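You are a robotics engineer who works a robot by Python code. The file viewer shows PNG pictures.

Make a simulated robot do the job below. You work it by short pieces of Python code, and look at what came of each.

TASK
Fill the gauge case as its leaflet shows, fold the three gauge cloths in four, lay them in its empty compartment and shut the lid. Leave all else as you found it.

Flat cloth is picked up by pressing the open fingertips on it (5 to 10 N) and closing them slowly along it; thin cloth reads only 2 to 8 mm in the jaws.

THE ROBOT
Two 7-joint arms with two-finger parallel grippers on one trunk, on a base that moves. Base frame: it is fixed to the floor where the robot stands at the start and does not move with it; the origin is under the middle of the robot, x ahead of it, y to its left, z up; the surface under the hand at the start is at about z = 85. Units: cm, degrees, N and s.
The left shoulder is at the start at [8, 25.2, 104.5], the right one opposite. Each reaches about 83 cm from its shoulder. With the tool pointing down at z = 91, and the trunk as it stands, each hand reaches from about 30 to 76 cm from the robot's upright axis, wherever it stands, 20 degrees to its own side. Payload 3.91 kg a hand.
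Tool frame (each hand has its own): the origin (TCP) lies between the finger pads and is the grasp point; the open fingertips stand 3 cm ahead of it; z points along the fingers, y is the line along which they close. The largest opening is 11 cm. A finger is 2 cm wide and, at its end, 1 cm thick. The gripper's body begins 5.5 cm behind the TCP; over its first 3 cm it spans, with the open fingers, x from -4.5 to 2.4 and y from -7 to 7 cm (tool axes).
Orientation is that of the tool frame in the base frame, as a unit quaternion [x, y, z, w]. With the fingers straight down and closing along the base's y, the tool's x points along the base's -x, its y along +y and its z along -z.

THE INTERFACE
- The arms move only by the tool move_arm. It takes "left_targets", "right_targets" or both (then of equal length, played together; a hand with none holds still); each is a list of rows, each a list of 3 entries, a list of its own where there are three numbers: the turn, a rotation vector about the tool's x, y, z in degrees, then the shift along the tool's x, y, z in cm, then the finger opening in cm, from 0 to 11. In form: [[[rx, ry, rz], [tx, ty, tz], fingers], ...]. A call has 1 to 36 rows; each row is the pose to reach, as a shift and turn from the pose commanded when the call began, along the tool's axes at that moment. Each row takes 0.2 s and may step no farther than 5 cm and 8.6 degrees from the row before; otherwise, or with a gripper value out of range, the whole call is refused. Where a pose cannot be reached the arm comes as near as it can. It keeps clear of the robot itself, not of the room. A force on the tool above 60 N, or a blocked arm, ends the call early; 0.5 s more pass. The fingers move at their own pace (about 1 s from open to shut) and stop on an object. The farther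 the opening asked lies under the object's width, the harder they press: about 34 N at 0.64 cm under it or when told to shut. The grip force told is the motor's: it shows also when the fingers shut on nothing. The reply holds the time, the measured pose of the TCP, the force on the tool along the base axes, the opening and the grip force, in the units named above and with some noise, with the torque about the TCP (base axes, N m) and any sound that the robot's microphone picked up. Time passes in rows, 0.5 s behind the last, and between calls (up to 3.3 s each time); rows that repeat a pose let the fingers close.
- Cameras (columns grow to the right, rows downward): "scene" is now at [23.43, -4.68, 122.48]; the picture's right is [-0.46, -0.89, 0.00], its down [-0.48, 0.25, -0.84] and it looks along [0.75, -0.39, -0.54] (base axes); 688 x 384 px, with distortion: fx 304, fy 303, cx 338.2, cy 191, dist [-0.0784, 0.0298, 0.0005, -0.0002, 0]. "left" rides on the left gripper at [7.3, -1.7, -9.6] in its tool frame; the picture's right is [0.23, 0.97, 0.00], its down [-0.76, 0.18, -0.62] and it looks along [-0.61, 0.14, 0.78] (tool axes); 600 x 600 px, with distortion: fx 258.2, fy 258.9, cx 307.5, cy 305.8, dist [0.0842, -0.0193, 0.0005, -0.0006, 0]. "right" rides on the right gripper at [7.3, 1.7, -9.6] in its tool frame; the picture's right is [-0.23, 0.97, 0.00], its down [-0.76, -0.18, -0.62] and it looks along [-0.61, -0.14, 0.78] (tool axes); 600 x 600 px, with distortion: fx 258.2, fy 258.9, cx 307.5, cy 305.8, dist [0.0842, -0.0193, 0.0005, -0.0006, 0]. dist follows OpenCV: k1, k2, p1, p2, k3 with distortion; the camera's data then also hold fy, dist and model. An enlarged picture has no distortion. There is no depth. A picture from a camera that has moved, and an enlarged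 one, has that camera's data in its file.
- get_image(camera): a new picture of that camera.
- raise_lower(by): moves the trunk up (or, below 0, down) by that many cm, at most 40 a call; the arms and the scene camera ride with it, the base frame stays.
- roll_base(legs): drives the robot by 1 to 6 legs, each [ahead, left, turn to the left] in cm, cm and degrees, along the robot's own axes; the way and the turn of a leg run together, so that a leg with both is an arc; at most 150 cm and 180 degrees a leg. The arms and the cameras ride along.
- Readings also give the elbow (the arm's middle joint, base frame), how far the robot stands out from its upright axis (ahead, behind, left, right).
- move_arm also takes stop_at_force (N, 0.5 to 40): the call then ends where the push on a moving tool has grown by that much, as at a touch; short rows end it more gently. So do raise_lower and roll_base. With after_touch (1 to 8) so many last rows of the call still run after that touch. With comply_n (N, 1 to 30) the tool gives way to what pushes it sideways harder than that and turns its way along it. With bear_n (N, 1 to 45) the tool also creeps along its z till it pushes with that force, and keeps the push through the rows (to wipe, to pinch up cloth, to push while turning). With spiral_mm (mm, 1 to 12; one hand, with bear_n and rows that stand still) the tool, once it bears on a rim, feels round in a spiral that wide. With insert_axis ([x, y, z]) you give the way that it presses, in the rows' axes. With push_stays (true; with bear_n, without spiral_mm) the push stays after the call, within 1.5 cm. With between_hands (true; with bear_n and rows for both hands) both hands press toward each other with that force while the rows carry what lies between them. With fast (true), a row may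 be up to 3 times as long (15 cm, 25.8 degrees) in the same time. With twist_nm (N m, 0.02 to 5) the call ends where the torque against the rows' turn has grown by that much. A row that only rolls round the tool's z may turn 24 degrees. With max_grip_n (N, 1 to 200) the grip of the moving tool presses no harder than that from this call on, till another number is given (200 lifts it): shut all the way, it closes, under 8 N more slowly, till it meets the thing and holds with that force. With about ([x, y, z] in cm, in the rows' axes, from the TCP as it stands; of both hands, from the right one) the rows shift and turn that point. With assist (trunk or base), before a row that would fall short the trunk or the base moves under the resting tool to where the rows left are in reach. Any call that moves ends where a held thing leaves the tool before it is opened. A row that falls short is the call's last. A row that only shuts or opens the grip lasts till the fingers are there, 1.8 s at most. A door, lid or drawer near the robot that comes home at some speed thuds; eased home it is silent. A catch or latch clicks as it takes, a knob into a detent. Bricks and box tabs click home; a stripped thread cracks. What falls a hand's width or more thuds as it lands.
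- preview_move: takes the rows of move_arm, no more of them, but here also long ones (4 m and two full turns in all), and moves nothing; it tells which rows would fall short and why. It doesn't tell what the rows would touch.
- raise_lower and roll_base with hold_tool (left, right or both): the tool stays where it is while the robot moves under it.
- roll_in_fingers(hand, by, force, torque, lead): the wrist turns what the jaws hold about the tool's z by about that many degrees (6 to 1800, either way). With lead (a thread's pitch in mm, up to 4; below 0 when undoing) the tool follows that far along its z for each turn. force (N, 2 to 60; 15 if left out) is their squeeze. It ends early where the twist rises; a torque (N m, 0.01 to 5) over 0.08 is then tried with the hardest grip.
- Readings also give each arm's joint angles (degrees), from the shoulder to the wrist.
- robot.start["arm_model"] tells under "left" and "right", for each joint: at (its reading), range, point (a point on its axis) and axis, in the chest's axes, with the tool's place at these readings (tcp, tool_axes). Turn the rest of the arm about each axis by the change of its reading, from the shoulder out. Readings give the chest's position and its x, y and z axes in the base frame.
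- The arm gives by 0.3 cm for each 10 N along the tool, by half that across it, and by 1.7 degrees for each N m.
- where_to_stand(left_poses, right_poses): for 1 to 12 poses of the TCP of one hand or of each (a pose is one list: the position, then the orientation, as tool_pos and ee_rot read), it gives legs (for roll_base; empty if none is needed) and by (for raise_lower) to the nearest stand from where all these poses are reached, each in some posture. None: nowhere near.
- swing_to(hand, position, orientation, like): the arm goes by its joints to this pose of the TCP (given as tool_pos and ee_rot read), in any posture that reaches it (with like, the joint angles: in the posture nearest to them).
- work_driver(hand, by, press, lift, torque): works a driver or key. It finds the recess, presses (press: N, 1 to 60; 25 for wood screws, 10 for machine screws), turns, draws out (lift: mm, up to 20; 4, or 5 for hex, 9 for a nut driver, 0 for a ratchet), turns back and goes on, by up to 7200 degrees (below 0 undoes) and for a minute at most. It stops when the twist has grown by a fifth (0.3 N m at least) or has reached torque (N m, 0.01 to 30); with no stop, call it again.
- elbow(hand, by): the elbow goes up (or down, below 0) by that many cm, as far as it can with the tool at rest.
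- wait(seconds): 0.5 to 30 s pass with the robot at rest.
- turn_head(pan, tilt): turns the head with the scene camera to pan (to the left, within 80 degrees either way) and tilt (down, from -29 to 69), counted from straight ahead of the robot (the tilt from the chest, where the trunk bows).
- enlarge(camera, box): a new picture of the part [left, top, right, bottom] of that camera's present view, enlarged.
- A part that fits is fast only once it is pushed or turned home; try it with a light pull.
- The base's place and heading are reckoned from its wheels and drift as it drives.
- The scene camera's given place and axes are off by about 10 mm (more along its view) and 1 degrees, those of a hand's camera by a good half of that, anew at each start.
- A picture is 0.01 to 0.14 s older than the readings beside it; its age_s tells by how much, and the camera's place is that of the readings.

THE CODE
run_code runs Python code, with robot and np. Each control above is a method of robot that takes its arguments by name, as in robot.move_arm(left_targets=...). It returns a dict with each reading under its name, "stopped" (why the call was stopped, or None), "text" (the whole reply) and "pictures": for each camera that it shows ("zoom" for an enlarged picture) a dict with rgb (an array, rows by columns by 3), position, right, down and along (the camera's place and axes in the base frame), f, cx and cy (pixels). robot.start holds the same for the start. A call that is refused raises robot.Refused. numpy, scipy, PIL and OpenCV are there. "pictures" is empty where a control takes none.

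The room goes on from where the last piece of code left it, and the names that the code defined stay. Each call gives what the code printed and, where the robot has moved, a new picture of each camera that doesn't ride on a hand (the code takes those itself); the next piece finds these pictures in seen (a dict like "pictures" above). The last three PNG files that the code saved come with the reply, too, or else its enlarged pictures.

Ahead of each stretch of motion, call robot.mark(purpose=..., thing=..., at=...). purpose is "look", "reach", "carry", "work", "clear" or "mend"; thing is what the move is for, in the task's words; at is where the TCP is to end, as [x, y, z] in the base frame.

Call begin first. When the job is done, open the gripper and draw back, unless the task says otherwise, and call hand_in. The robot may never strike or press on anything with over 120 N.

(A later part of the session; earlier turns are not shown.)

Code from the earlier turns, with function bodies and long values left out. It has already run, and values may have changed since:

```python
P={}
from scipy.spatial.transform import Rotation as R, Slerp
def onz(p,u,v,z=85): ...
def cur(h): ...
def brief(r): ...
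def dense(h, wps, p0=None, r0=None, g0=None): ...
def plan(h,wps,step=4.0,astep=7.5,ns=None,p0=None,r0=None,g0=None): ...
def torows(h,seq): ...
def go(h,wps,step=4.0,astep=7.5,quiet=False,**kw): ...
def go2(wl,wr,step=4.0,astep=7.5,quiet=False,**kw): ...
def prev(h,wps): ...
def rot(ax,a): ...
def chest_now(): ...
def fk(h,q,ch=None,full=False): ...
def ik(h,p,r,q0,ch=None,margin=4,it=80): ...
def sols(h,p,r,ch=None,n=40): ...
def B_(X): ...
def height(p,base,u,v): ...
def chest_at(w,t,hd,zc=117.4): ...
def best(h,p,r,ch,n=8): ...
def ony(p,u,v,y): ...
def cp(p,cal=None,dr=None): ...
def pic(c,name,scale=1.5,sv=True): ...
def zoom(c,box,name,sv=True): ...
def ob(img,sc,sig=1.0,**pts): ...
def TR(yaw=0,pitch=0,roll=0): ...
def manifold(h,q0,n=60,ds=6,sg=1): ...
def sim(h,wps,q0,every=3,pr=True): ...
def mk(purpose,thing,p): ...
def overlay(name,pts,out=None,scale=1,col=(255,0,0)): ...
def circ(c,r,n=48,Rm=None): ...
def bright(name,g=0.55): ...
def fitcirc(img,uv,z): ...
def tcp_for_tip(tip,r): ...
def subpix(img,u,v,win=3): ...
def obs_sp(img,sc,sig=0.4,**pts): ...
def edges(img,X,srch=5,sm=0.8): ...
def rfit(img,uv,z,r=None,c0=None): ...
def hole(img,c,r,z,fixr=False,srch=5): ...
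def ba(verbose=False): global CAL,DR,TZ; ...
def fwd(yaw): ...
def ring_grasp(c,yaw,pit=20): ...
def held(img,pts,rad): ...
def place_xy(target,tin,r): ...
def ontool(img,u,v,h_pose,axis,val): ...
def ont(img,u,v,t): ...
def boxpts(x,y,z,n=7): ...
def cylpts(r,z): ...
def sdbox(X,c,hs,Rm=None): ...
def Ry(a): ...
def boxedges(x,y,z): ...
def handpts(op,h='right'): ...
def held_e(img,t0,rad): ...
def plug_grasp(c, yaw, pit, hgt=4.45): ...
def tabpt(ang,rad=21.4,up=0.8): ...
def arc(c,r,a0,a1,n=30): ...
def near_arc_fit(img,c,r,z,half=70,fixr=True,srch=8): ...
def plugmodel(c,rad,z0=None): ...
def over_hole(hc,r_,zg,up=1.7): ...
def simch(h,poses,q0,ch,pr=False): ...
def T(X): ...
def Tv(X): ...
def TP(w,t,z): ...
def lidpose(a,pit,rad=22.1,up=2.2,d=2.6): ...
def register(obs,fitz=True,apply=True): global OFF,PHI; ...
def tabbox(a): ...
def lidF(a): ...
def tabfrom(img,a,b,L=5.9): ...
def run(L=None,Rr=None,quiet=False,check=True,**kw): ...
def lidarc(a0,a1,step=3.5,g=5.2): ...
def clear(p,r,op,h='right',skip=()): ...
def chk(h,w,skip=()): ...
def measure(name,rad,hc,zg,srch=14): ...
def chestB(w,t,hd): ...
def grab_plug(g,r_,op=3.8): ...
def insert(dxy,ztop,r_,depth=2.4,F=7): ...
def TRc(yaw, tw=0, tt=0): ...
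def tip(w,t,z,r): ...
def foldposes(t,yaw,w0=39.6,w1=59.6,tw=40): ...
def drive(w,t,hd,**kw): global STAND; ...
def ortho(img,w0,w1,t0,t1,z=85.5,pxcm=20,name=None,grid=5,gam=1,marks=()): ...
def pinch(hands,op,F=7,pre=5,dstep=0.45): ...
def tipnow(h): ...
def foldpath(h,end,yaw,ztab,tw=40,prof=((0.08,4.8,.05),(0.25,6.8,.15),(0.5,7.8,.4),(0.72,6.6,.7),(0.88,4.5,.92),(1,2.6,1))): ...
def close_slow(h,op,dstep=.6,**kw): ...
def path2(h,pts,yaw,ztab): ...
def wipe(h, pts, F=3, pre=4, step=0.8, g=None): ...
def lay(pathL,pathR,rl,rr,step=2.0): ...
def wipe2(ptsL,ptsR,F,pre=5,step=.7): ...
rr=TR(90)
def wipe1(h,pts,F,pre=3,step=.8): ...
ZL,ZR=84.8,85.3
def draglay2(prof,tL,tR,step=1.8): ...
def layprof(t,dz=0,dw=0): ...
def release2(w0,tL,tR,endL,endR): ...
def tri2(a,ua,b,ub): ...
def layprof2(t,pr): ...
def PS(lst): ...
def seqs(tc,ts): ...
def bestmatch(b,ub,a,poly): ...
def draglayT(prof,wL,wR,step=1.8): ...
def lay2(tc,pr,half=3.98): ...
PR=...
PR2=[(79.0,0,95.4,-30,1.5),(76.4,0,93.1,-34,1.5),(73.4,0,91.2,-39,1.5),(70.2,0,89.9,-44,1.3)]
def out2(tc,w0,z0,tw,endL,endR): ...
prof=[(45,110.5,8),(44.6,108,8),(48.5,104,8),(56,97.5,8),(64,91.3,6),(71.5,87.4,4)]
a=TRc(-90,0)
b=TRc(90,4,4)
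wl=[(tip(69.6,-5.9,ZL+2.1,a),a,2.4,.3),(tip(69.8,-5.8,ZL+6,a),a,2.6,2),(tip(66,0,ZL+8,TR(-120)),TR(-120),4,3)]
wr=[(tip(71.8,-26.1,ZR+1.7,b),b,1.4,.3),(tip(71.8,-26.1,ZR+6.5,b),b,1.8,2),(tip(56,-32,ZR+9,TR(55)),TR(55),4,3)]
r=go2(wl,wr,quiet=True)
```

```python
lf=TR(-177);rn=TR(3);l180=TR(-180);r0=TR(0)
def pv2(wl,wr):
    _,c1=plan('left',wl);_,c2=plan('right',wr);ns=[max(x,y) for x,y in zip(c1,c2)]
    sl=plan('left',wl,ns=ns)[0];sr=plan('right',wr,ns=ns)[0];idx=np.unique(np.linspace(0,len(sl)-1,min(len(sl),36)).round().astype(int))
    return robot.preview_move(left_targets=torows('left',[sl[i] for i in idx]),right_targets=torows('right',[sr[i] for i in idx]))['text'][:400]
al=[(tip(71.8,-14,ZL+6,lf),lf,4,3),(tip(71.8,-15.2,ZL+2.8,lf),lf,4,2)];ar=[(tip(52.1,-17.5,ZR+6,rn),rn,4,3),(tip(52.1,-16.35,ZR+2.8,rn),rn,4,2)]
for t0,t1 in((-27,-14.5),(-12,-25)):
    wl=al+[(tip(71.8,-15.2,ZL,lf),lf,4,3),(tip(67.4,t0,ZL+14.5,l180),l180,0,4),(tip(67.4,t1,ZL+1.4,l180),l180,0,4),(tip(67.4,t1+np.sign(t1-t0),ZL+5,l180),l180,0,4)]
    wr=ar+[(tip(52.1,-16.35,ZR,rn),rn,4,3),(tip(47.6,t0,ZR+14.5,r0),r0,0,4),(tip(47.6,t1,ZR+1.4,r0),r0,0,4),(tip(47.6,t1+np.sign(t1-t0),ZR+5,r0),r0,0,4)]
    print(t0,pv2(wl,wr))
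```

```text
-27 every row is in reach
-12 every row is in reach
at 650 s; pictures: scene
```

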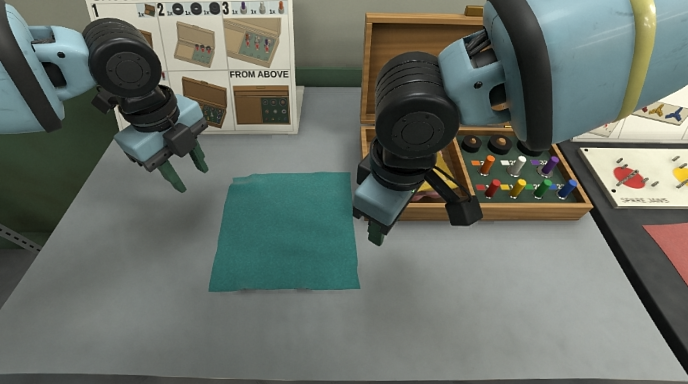

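```python
mk('reach','teal gauge cloth',tip(52.1,-16.35,ZR+.7,rn))
r=go2(al,ar,quiet=True)
pic('left','l224',sv=False);pic('right','r224',sv=False)
ortho('l224',60,80,-32,2,z=85.1,pxcm=28,gam=.8,grid=2,marks=[tipnow('left')])
ortho('r224',44,64,-32,2,z=85.5,pxcm=28,gam=.8,grid=2,marks=[tipnow('right')])
print(tipnow('left'),tipnow('right'))
```

```text
[ 71.81 -15.16  87.7 ] [ 52.07 -16.29  88.11]
at 652 s; pictures: scene, o_l224.png, o_r224.png
```

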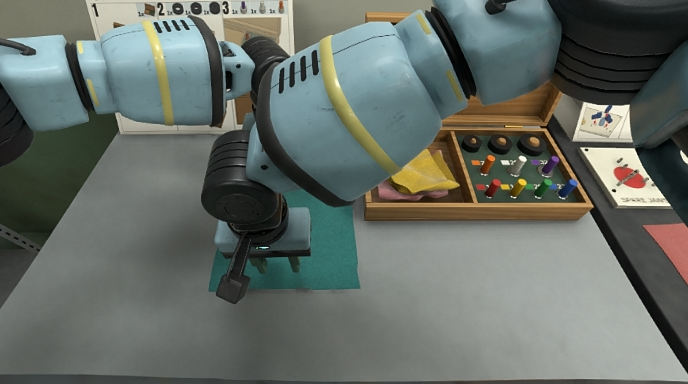

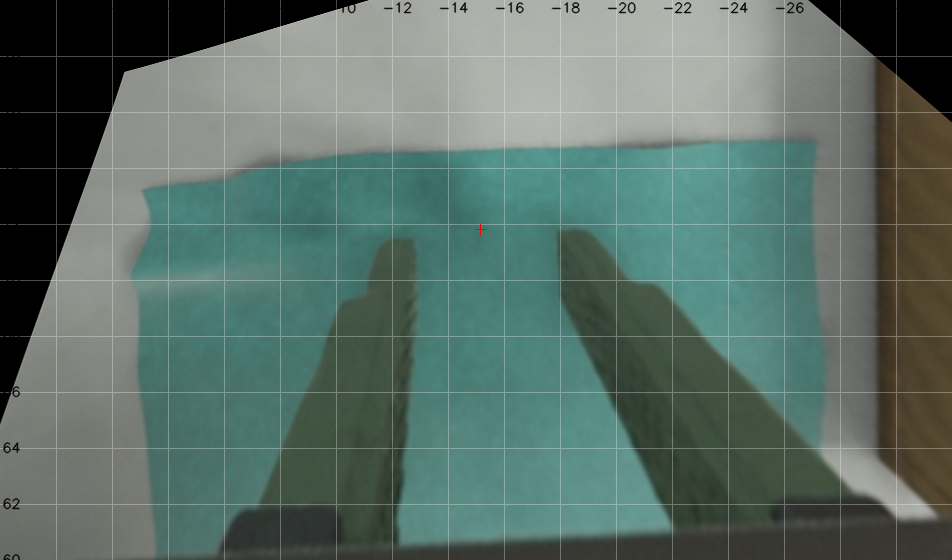

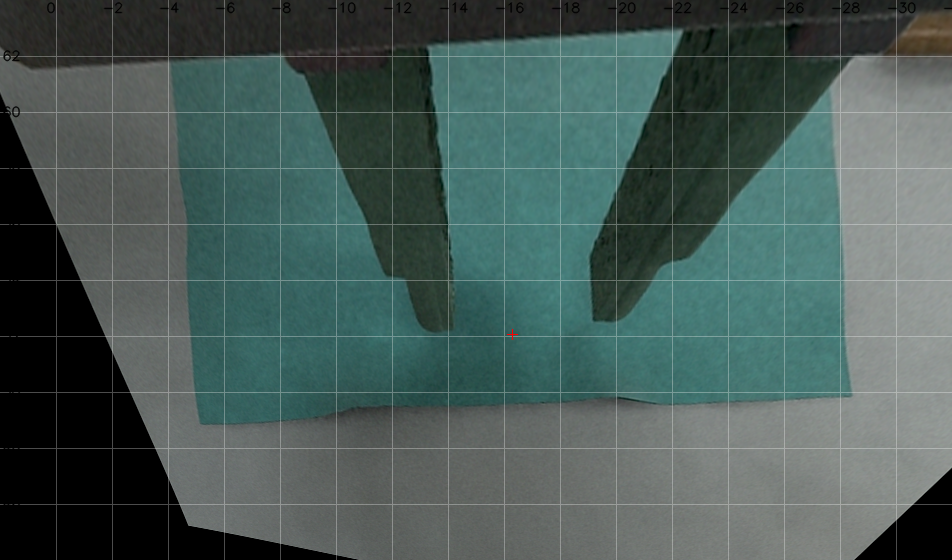

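```python
r=go2([(tip(72.3,-15.15,ZL+1.0,lf),lf,4.0,1.2)],[(tip(51.8,-16.5,ZR+.7,rn),rn,4.0,1.2)],quiet=True)
r=pinch(['left','right'],4.0,F=7)
if min(r['left_gripper_width'],r['right_gripper_width'])>0.12 and max(r['left_gripper_width'],r['right_gripper_width'])<0.4:
    mk('work','teal gauge cloth',tip(47.6,-12,ZR+14.5,r0))
    wl=[(tip(72.1,-15.1,ZL+3,lf),lf,0,1.5),(tip(70.6,-14,ZL+9.5,lf),lf,0,2),(tip(68.1,-12,ZL+14,l180),l180,0,2)]
    wr=[(tip(51.6,-16.4,ZR+3,rn),rn,0,1.5),(tip(50.1,-15,ZR+9.5,rn),rn,0,2),(tip(47.6,-12,ZR+14,r0),r0,0,2)]
    r=go2(wl,wr,quiet=True);print(r['left_gripper_width'],r['right_gripper_width'])
zoom('left',[215,110,415,310],'z225');bright('z225',.7);zoom('right',[205,110,405,310],'z226');bright('z226',.7)
```

```text
left tip [ 72.39 -15.26  84.86] w 0.23 g 6.6 F [-0.1, 1.7, 7.2]
right tip [ 51.82 -16.47  85.21] w 0.22 g 11.1 F [1.0, 0.3, 7.0]
None ['stops so far: 1']
0.23 0.22
at 665 s; pictures: scene, z225.png, z226.png
```

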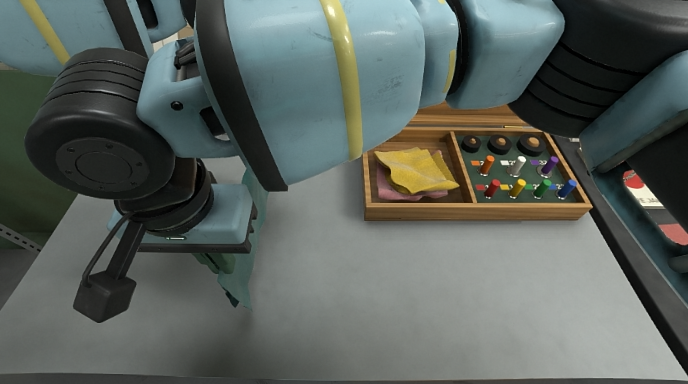

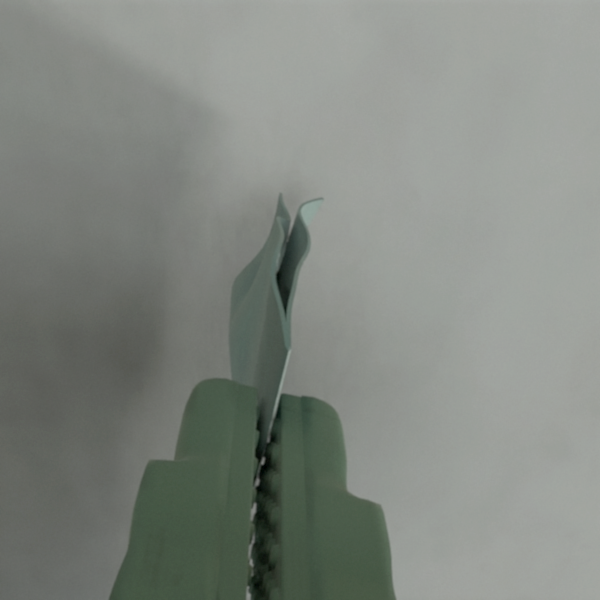

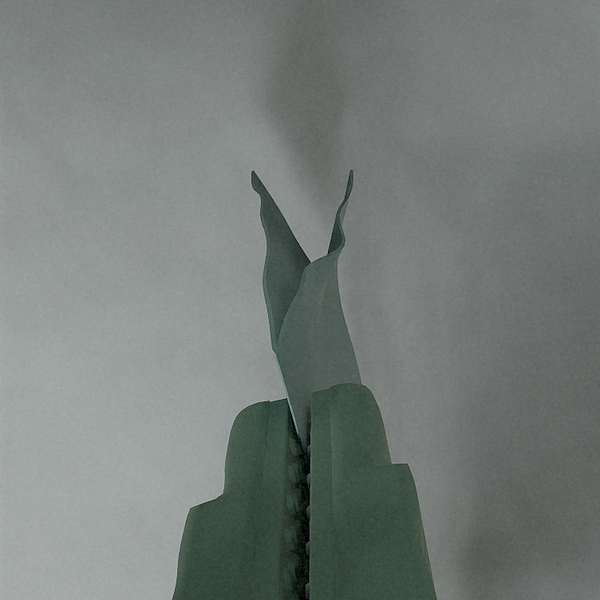

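```python
prof=[(-11.6,11.4,0),(-13.6,10.2,0),(-16,8.8,-2),(-19,6.2,-5),(-22.2,3.2,-8),(-25.3,1.4,-10)]
wl=[(tip(68.1,t_,ZL+z,l180),l180,0,1.6) for t_,z,tt in prof];wr=[(tip(47.6,t_,ZR+z,TRc(0,0,tt)),TRc(0,0,tt),0,1.6) for t_,z,tt in prof]
mk('work','teal gauge cloth',wr[-1][0])
r=go2(wl,wr,quiet=True);print(r['left_gripper_width'],r['right_gripper_width'],r['left_contact_force'])
mk('clear','teal gauge cloth',tip(56,-36,ZR+9,rr))
a=TRc(0,0,-9);a2=TRc(0,0,-5)
wr=[(tip(47.6,-25.6,ZR+1.4,a),a,1.2,.3),(tip(47.6,-26.0,ZR+1.6,a2),a2,2.2,.4),(tip(47.6,-26.2,ZR+5.5,r0),r0,2.6,2),(tip(55,-35,ZR+9,TRc(80,0,-8)),TRc(80,0,-8),6.5,3)]
wl=[(tip(68.1,-25.5,ZL+1.5,l180),l180,1.2,.3),(tip(68.1,-25.6,ZL+2.0,l180),l180,1.6,.6),(tip(68.1,-25.6,ZL+6,l180),l180,1.8,2),(tip(59,-7,ZL+9,TRc(-100,0,8)),TRc(-100,0,8),6.5,3)]
r=go2(wl,wr,quiet=True)
zoom('scene',[235,170,405,345],'z227');bright('z227',.75);ortho('z227',42,74,-32,-6,z=85.55,pxcm=30,gam=.8,grid=2)
```

```text
0.23 0.22 [0.2, 0.3, 0.0]
at 673 s; pictures: scene, z227.png, o_z227.png
```

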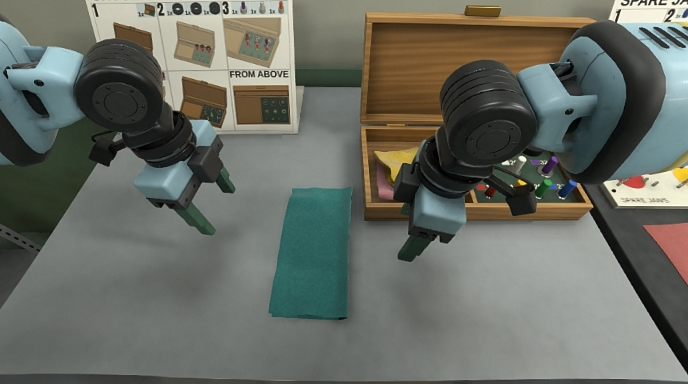

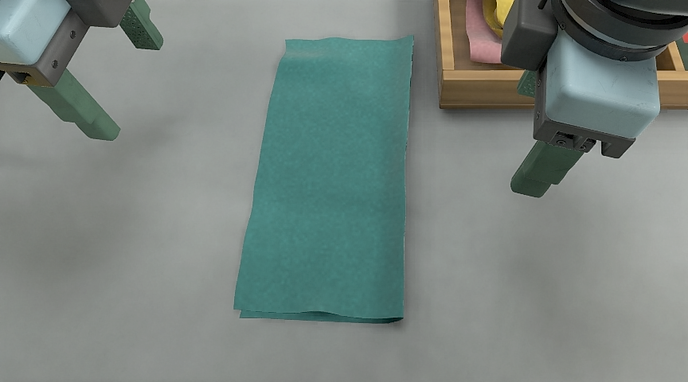

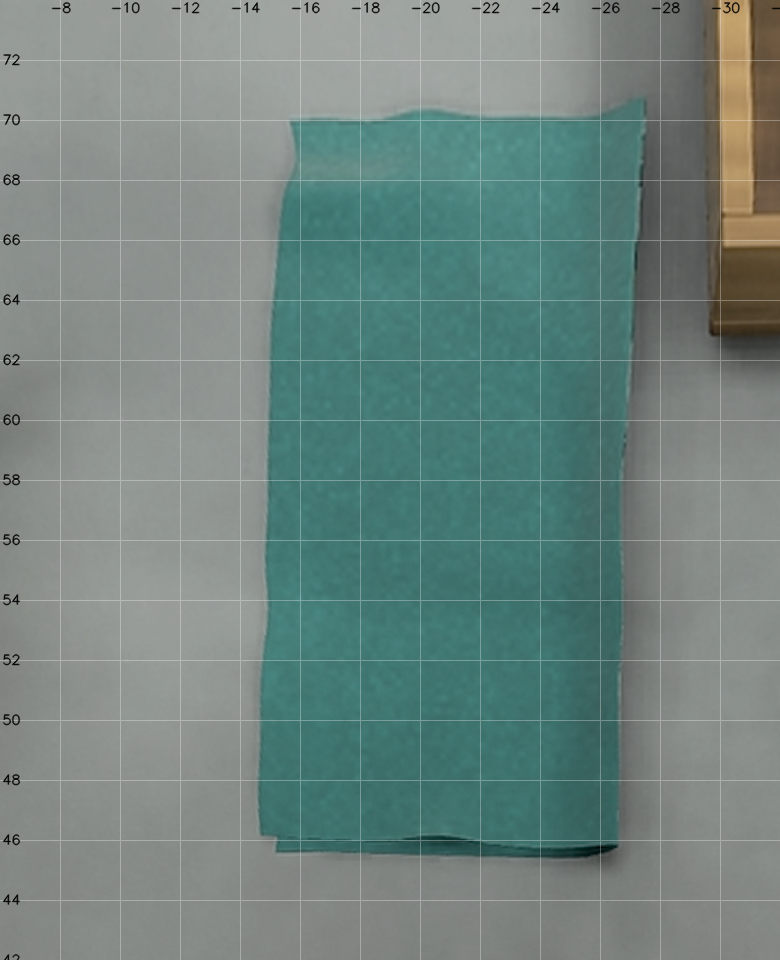

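```python
import inspect
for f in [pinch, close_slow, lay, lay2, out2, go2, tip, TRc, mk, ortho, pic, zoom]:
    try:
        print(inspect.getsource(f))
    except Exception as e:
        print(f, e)
print(PR, PR2, ZL, ZR)
print(brief() if callable(brief) else brief)
```

```text
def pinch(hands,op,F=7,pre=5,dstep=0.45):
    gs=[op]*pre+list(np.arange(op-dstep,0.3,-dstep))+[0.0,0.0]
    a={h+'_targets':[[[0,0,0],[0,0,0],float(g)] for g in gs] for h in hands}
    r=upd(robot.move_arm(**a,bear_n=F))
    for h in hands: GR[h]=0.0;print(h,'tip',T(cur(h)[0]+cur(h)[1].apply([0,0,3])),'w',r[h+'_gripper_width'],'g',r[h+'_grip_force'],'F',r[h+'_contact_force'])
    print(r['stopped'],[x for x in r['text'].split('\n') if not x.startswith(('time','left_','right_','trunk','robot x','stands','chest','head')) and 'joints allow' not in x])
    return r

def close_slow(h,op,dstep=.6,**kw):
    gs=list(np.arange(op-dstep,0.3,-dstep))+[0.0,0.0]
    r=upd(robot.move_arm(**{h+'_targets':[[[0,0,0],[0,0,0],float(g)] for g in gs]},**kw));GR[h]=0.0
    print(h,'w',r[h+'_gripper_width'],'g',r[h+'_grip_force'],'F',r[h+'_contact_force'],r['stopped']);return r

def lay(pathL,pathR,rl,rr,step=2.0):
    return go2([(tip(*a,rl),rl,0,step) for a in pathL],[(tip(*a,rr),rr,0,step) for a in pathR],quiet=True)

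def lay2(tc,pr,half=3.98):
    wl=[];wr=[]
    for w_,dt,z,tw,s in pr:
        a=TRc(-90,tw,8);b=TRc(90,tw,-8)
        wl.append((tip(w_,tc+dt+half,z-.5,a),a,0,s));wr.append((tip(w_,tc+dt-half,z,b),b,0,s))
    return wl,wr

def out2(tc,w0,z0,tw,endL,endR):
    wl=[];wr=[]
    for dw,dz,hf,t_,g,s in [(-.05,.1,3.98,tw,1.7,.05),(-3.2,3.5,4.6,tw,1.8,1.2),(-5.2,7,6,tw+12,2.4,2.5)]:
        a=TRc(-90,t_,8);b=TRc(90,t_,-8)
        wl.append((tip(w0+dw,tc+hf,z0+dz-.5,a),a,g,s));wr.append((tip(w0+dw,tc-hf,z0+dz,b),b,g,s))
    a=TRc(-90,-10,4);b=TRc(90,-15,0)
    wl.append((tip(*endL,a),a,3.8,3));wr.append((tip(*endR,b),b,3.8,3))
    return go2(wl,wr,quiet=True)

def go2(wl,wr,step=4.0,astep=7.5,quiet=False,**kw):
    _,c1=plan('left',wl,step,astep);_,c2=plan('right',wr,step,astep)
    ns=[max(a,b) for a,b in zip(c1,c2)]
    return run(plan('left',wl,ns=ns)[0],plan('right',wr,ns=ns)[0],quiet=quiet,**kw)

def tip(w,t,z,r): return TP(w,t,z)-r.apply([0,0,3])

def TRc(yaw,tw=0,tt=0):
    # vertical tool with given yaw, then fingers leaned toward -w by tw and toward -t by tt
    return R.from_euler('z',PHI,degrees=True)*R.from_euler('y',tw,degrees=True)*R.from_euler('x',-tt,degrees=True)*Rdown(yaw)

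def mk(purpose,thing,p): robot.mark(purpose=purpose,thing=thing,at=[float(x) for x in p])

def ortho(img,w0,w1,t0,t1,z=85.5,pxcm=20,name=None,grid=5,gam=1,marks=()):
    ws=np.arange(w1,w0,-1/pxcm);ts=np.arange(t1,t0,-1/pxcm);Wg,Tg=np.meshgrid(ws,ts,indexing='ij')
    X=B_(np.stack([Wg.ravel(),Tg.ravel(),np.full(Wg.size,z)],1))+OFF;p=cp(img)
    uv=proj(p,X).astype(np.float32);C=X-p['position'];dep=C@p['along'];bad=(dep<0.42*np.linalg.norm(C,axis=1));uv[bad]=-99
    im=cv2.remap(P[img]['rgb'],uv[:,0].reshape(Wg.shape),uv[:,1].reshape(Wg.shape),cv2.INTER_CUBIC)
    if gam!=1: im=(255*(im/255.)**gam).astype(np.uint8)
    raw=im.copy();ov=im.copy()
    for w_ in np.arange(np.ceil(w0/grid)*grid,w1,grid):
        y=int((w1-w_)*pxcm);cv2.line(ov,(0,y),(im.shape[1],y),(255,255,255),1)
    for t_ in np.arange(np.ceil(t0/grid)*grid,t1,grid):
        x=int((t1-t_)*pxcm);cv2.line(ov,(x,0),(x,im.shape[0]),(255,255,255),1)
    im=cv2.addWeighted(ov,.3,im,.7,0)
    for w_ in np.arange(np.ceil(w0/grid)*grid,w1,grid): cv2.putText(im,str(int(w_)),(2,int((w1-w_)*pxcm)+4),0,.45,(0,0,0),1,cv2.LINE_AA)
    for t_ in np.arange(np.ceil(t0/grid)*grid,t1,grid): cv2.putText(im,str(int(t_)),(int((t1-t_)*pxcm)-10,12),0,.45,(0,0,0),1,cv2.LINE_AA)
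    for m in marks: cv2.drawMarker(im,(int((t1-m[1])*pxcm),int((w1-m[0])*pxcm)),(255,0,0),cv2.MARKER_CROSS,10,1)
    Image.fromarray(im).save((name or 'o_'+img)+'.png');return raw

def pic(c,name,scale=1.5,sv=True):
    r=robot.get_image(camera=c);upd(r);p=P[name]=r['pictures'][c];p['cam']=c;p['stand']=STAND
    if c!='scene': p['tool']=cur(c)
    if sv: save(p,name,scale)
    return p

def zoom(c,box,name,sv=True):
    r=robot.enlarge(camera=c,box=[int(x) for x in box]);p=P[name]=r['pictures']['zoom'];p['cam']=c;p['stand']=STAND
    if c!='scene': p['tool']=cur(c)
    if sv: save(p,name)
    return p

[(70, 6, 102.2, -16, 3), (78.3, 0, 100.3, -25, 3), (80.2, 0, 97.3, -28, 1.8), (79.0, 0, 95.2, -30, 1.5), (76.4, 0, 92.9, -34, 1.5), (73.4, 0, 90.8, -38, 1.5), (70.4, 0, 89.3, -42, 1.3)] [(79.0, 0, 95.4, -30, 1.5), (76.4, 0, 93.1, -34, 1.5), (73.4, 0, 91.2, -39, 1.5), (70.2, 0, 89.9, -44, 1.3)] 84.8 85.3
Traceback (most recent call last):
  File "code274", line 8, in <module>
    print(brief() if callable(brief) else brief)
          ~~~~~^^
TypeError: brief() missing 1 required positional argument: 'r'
at 673 s; pictures: none, as the robot has not moved
```

```python
pic('scene','s0',scale=2)
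pic('left','l0',sv=False);pic('right','r0',sv=False)
ortho('l0',38,90,-55,0,z=85.4,pxcm=16,name='o_l0',gam=.8)
ortho('r0',38,90,-55,0,z=85.6,pxcm=16,name='o_r0',gam=.8)
print(T(tipnow('left')) if np.linalg.norm(tipnow('left'))<0 else tipnow('left'),tipnow('right'))
```

```text
[59.06 -7.04 93.92] [ 55.08 -35.05  94.3 ]
at 673 s; pictures: s0.png, o_l0.png, o_r0.png
```

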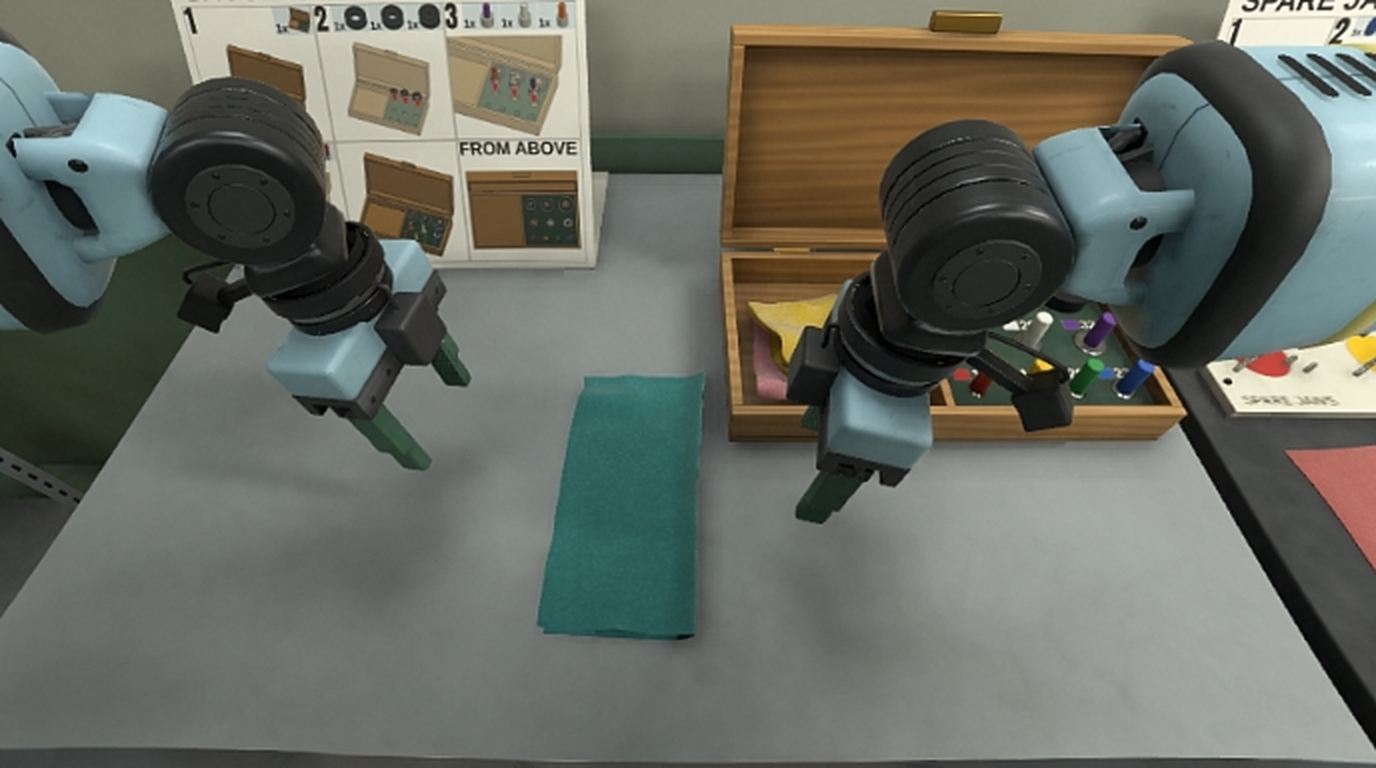

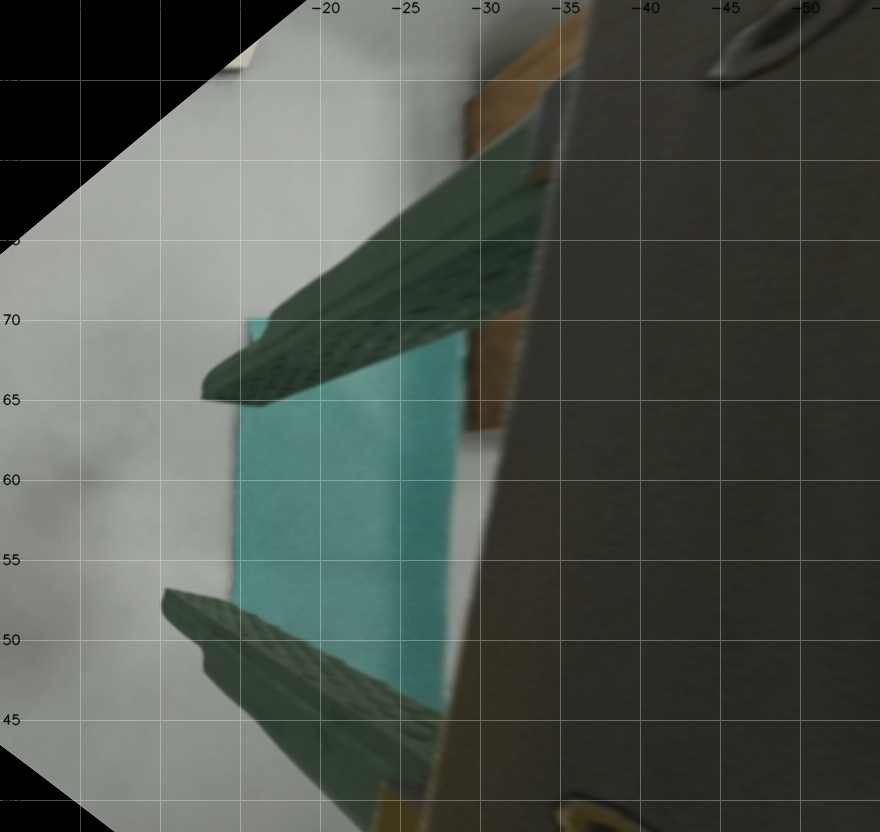

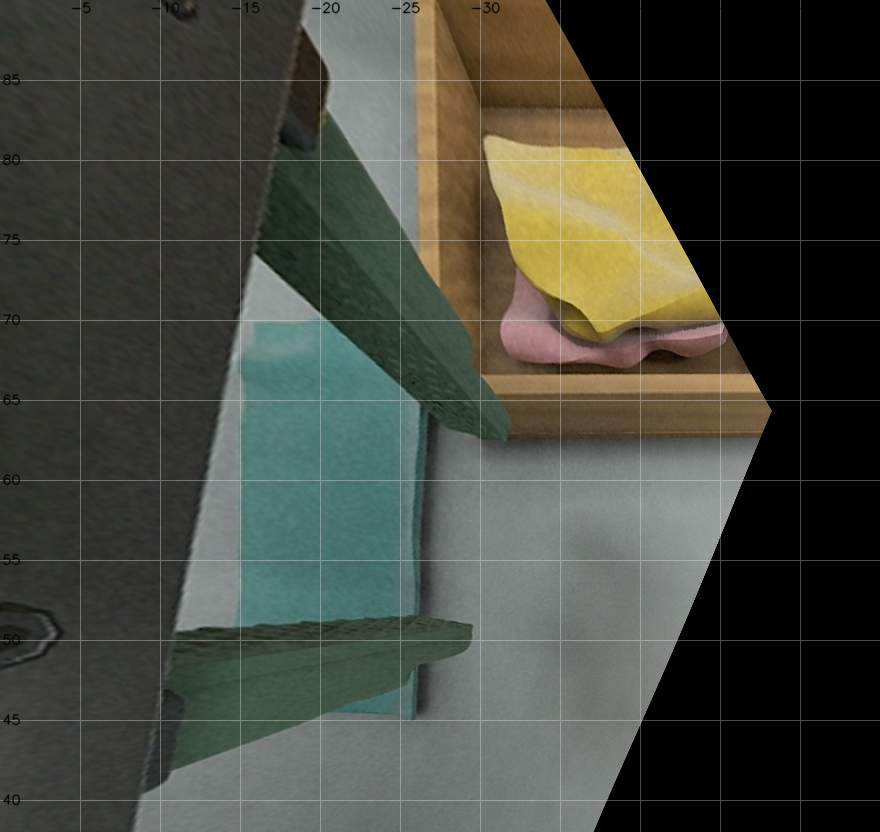

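```python
la=TRc(-90,0,8); ra=TRc(90,0,-8)
wl=[(tip(57.9,-15.5,91,la),la,6.5,3),(tip(57.9,-16.8,88.0,la),la,6.5,2)]
wr=[(tip(57.3,-26.5,91.8,ra),ra,6.5,3),(tip(57.9,-24.9,88.5,ra),ra,6.5,2)]
print(pv2(wl,wr))
mk('reach','teal gauge cloth',wl[-1][0])
r=go2(wl,wr)
pic('left','l1',sv=False);pic('right','r1',sv=False)
ortho('l1',42,75,-35,-5,z=85.15,pxcm=24,name='o_l1',gam=.8,grid=2)
ortho('r1',42,75,-35,-5,z=85.55,pxcm=24,name='o_r1',gam=.8,grid=2)
print(tipnow('left'),tipnow('right'))
```

```text
every row is in reach
t=674.3 stopped=None
 left: pos [49.82, -33.91, 91.17] q [0.81, 0.583, -0.055, 0.041] F [0.3, 0.1, 0.0] w 6.53 g 0.0
 right: pos [46.91, -42.32, 91.61] q [-0.581, 0.811, 0.041, 0.056] F [0.9, -0.6, 0.0] w 6.52 g 0.1
 left joints allow a turn about the tool's z of: [160.0, -150.0] | right joints allow a turn about the tool's z of: [160.0, -170.0] | stops so far: 1
[ 57.91 -16.76  88.02] [ 57.82 -24.83  88.46]
at 674 s; pictures: scene, o_l1.png, o_r1.png
```

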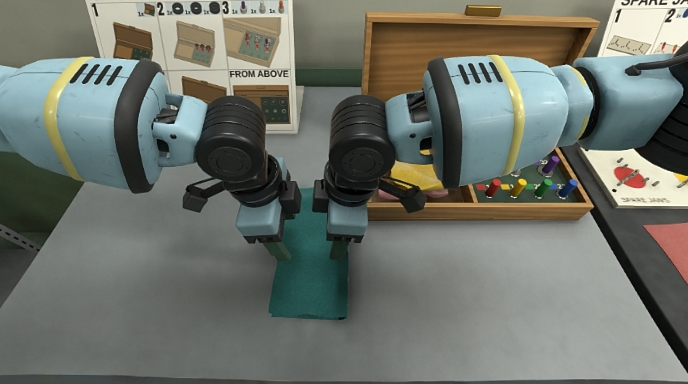

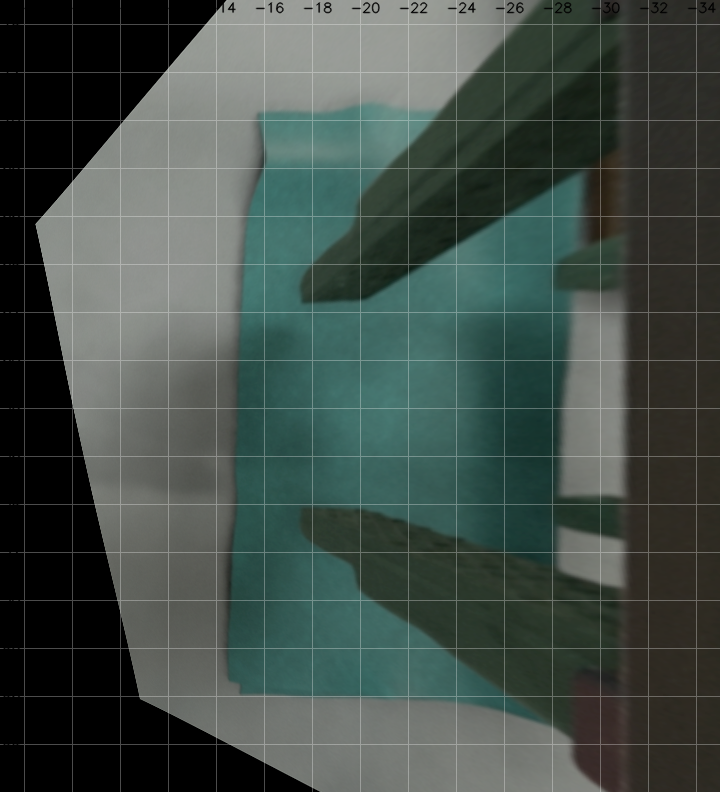

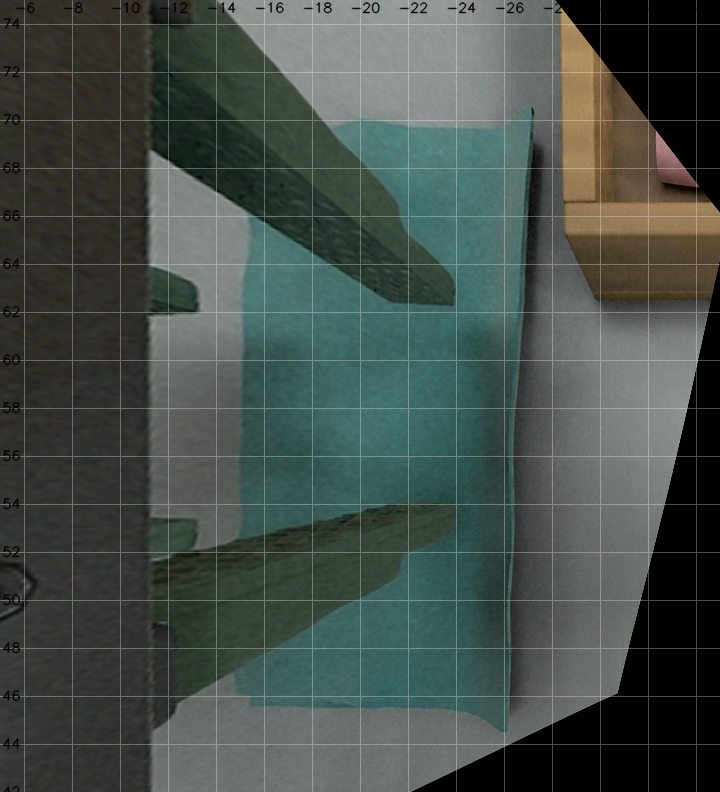

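```python
wl=[(tip(58.1,-16.75,ZL+1.0,la),la,6.5,1.2)]
wr=[(tip(57.85,-24.9,ZR+0.9,ra),ra,6.5,1.2)]
mk('reach','teal gauge cloth',wl[-1][0])
r=go2(wl,wr,quiet=True)
mk('work','teal gauge cloth',tip(58.1,-16.75,ZL,la))
r=pinch(['left','right'],6.5,F=9,pre=5,dstep=.5)
pic('left','l2',scale=1.3);pic('right','r2',scale=1.3)
zoom('scene',(240,170,400,340),'z2')
```

```text
left tip [ 58.03 -16.99  85.01] w 1.01 g 32.4 F [-0.3, -0.1, 9.7]
right tip [ 57.88 -24.68  85.52] w 1.04 g 30.7 F [1.1, 0.4, 7.8]
None ['stops so far: 1']
at 680 s; pictures: scene, l2.png, r2.png, z2.png
```

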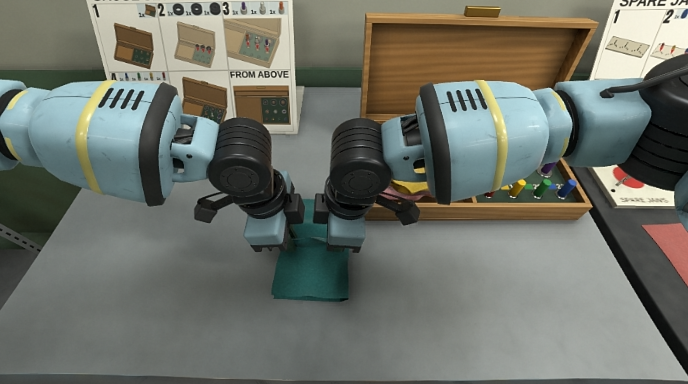

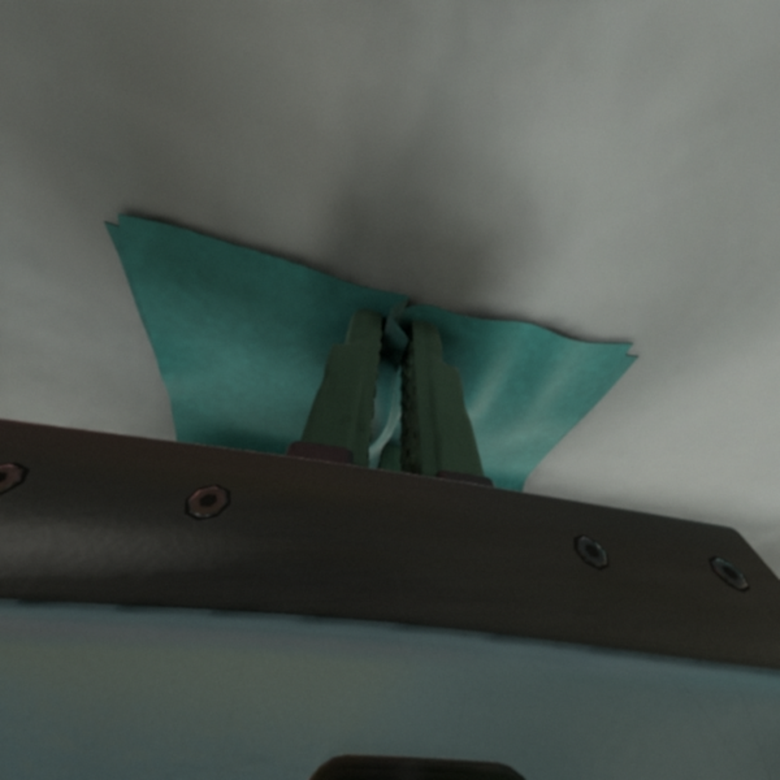

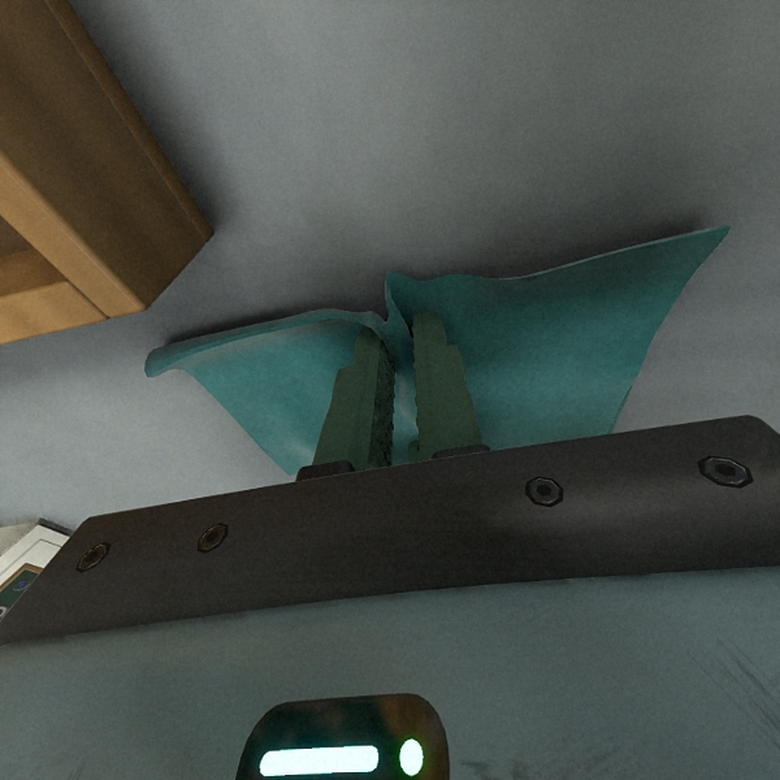

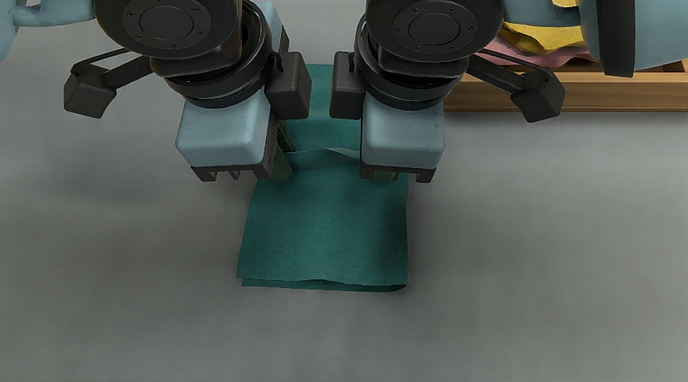

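```python
la2=TRc(-90,-6,8); ra2=TRc(90,-6,-8)
wl=[(tip(58.05,-16.9,ZL+.8,la),la,0,.4),(tip(58.05,-16.85,ZL+4,la),la,0,1.2),(tip(58.05,-16.85,ZL+11,la),la,0,2),(tip(59.5,-16.85,ZL+16.5,la2),la2,0,2.5)]
wr=[(tip(57.9,-24.75,ZR+.8,ra),ra,0,.4),(tip(57.9,-24.8,ZR+4,ra),ra,0,1.2),(tip(57.9,-24.8,ZR+11,ra),ra,0,2),(tip(59.4,-24.8,ZR+16.5,ra2),ra2,0,2.5)]
print(pv2(wl,wr))
mk('carry','teal gauge cloth',wl[-1][0])
r=go2(wl,wr)
pic('left','l3',scale=1.3);pic('right','r3',scale=1.3)
zoom('scene',(220,130,420,330),'z3')
```

```text
every row is in reach
t=682.6 stopped=None
 left: pos [51.11, -34.37, 103.99] q [0.81, 0.58, -0.025, 0.083] F [0.3, 0.3, -0.1] w 0.97 g 32.1
 right: pos [48.27, -42.74, 104.55] q [-0.587, 0.805, -0.002, 0.083] F [0.7, -0.4, -0.1] w 1.01 g 30.1
 left joints allow a turn about the tool's z of: [160.0, -150.0] | right joints allow a turn about the tool's z of: [140.0, -170.0] | stops so far: 1
at 684 s; pictures: scene, l3.png, r3.png, z3.png
```

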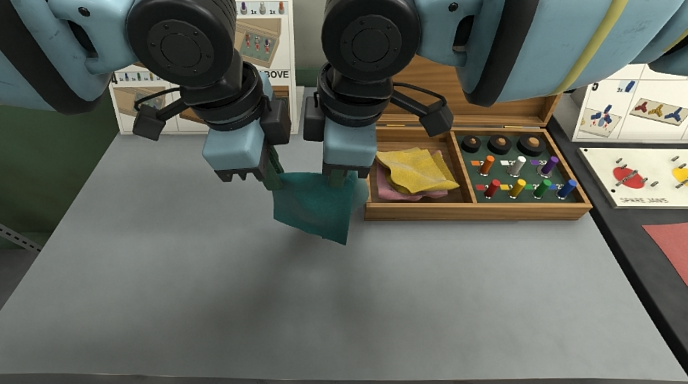

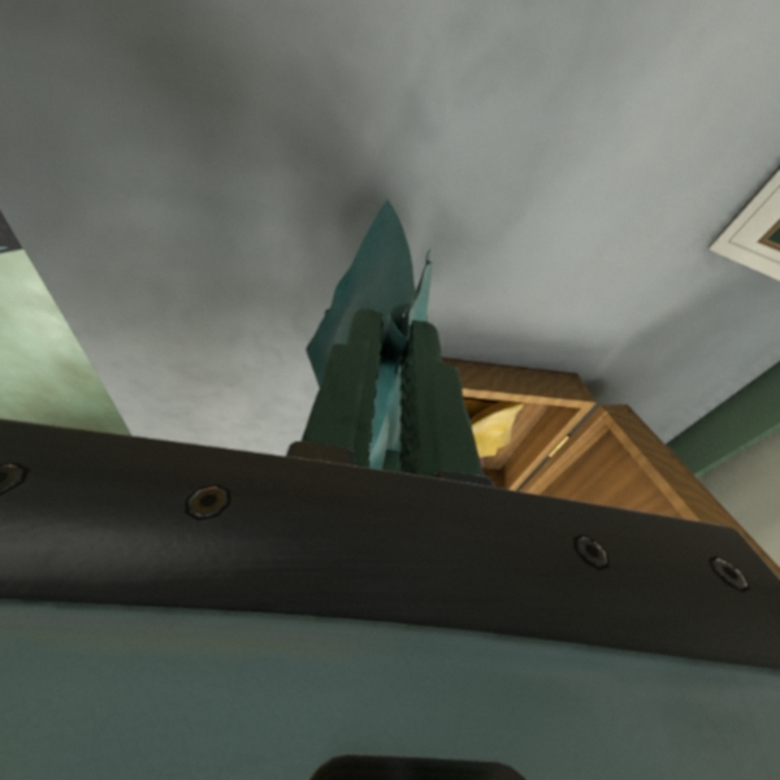

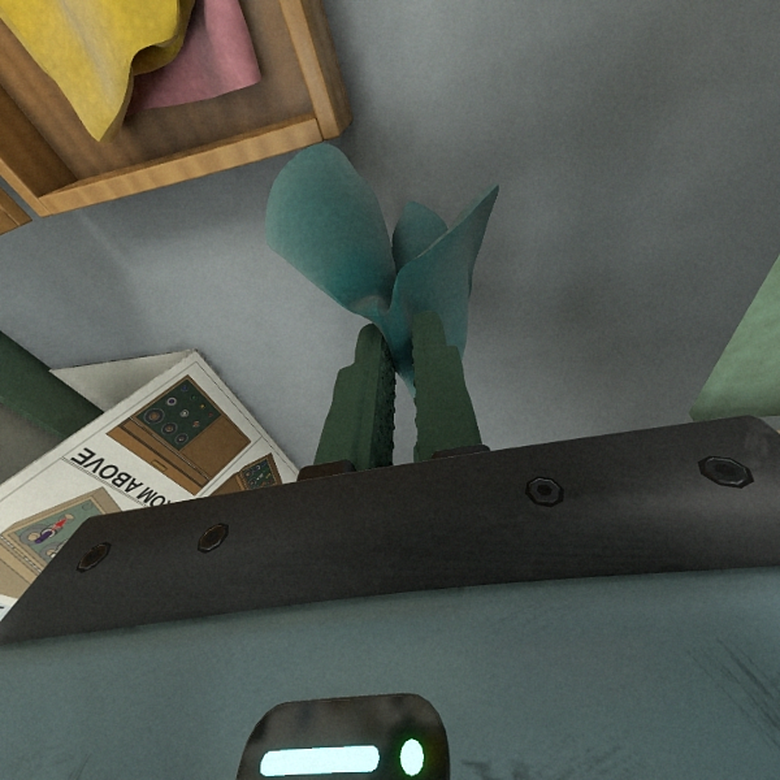

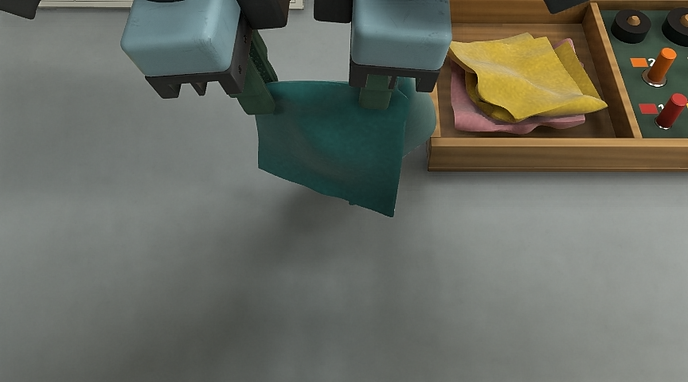

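```python
zoom('right',(180,80,420,320),'zr3');zoom('left',(200,120,400,320),'zl3')
zoom('scene',(260,150,390,260),'zs3')
for n in ['zr3','zl3','zs3']: bright(n,.7); print(P[n]['rgb'].shape)
```

```text
(600, 600, 3)
(600, 600, 3)
(382, 688, 3)
at 684 s; pictures: zr3.png, zl3.png, zs3.png
```

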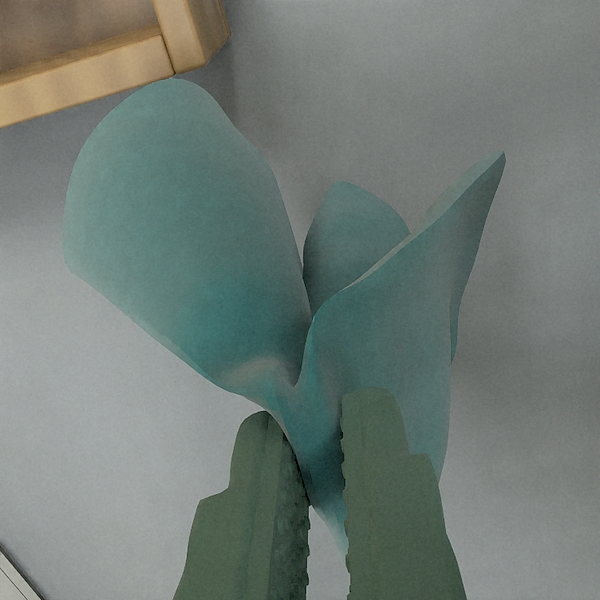

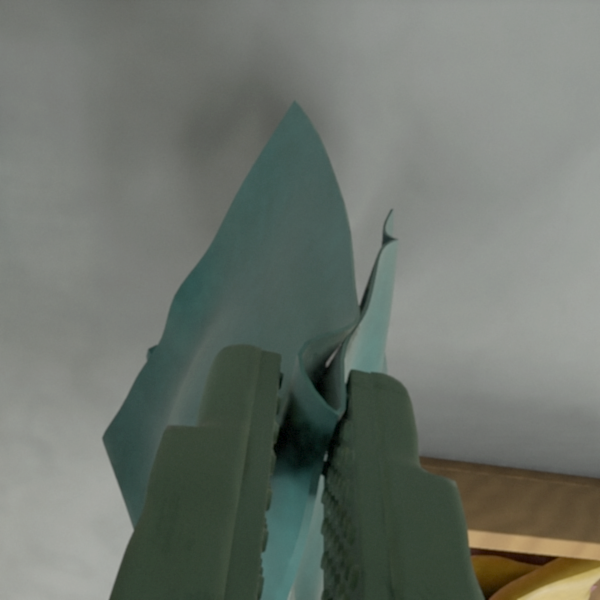

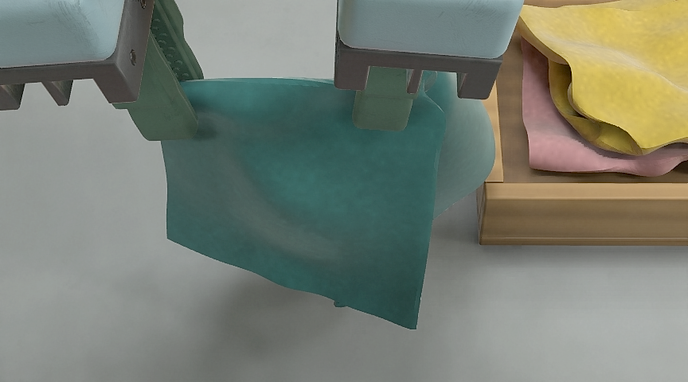

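```python
print('near spine corner',tri2(cp('zr3'),(504,152),cp('zs3'),(416,329)))
print('near open corner',tri2(cp('zl3'),(295,101),cp('zs3'),(167,238)))
print('near spine (L)',tri2(cp('zl3'),(103,437),cp('zs3'),(416,329)))
print('bump',tri2(cp('zl3'),(149,352),cp('zs3'),(338,306)))
for a in [(170,80),(100,125),(65,230),(240,125)]:
    for b in [(495,150),(480,185),(450,205),(470,100)]:
        print(a,b,tri2(cp('zr3'),a,cp('zs3'),b))
for z in [91,92,93,94]: print(z,onz(cp('zl3'),391,210,z),onz(cp('zr3'),335,182,z),onz(cp('zr3'),170,80,z),onz(cp('zr3'),65,240,z))
print(tipnow('left'),tipnow('right'))
```

```text
near spine corner (array([ 54.7, -26.3,  91.7]), np.float64(0.11))
near open corner (array([ 59.3, -14.7,  91.6]), np.float64(0.18))
near spine (L) (array([ 55.2, -26.2,  90.8]), np.float64(0.01))
bump (array([ 56.4, -22.7,  90.7]), np.float64(0.13))
(170, 80) (495, 150) (array([ 62.5, -30. ,  94.2]), np.float64(0.45))
(170, 80) (480, 185) (array([ 63.7, -29.5,  89.7]), np.float64(0.06))
(170, 80) (450, 205) (array([ 65.3, -28.5,  85.1]), np.float64(0.74))
(170, 80) (470, 100) (array([ 61.9, -29.5,  97.8]), np.float64(2.58))
(100, 125) (495, 150) (array([ 65. , -29.7,  91.7]), np.float64(1.16))
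(100, 125) (480, 185) (array([ 66.7, -29.1,  86.8]), np.float64(1.99))
(100, 125) (450, 205) (array([ 69.4, -27.9,  80.5]), np.float64(1.74))
(100, 125) (470, 100) (array([ 64.7, -29.2,  94.7]), np.float64(1.37))
(65, 230) (495, 150) (array([ 63.9, -29. ,  95.5]), np.float64(3.8))
(65, 230) (480, 185) (array([ 64.5, -28.4,  92.9]), np.float64(5.1))
(65, 230) (450, 205) (array([ 66.5, -27.2,  88.7]), np.float64(5.61))
(65, 230) (470, 100) (array([ 65.3, -28.3,  95.3]), np.float64(1.21))
(240, 125) (495, 150) (array([ 60.4, -29.5,  97.1]), np.float64(0.17))
(240, 125) (480, 185) (array([ 61.1, -29. ,  93.7]), np.float64(0.24))
(240, 125) (450, 205) (array([ 62. , -28. ,  90.3]), np.float64(0.31))
(240, 125) (470, 100) (array([ 60.3, -29.2,  99.7]), np.float64(2.21))
91 [ 53.95 -36.1   91.  ] [ 48.16 -43.8   91.  ] [ 50.78 -48.28  91.  ] [ 56.68 -46.73  91.  ]
92 [ 53.85 -35.64  92.  ] [ 47.95 -44.06  92.  ] [ 50.45 -48.33  92.  ] [ 56.07 -46.85  92.  ]
93 [ 53.74 -35.19  93.  ] [ 47.73 -44.31  93.  ] [ 50.11 -48.37  93.  ] [ 55.46 -46.97  93.  ]
94 [ 53.63 -34.73  94.  ] [ 47.52 -44.57  94.  ] [ 49.78 -48.42  94.  ] [ 54.85 -47.09  94.  ]
[ 59.59 -16.78 100.86] [ 59.54 -24.81 101.42]
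at 684 s; pictures: none, as the robot has not moved
```

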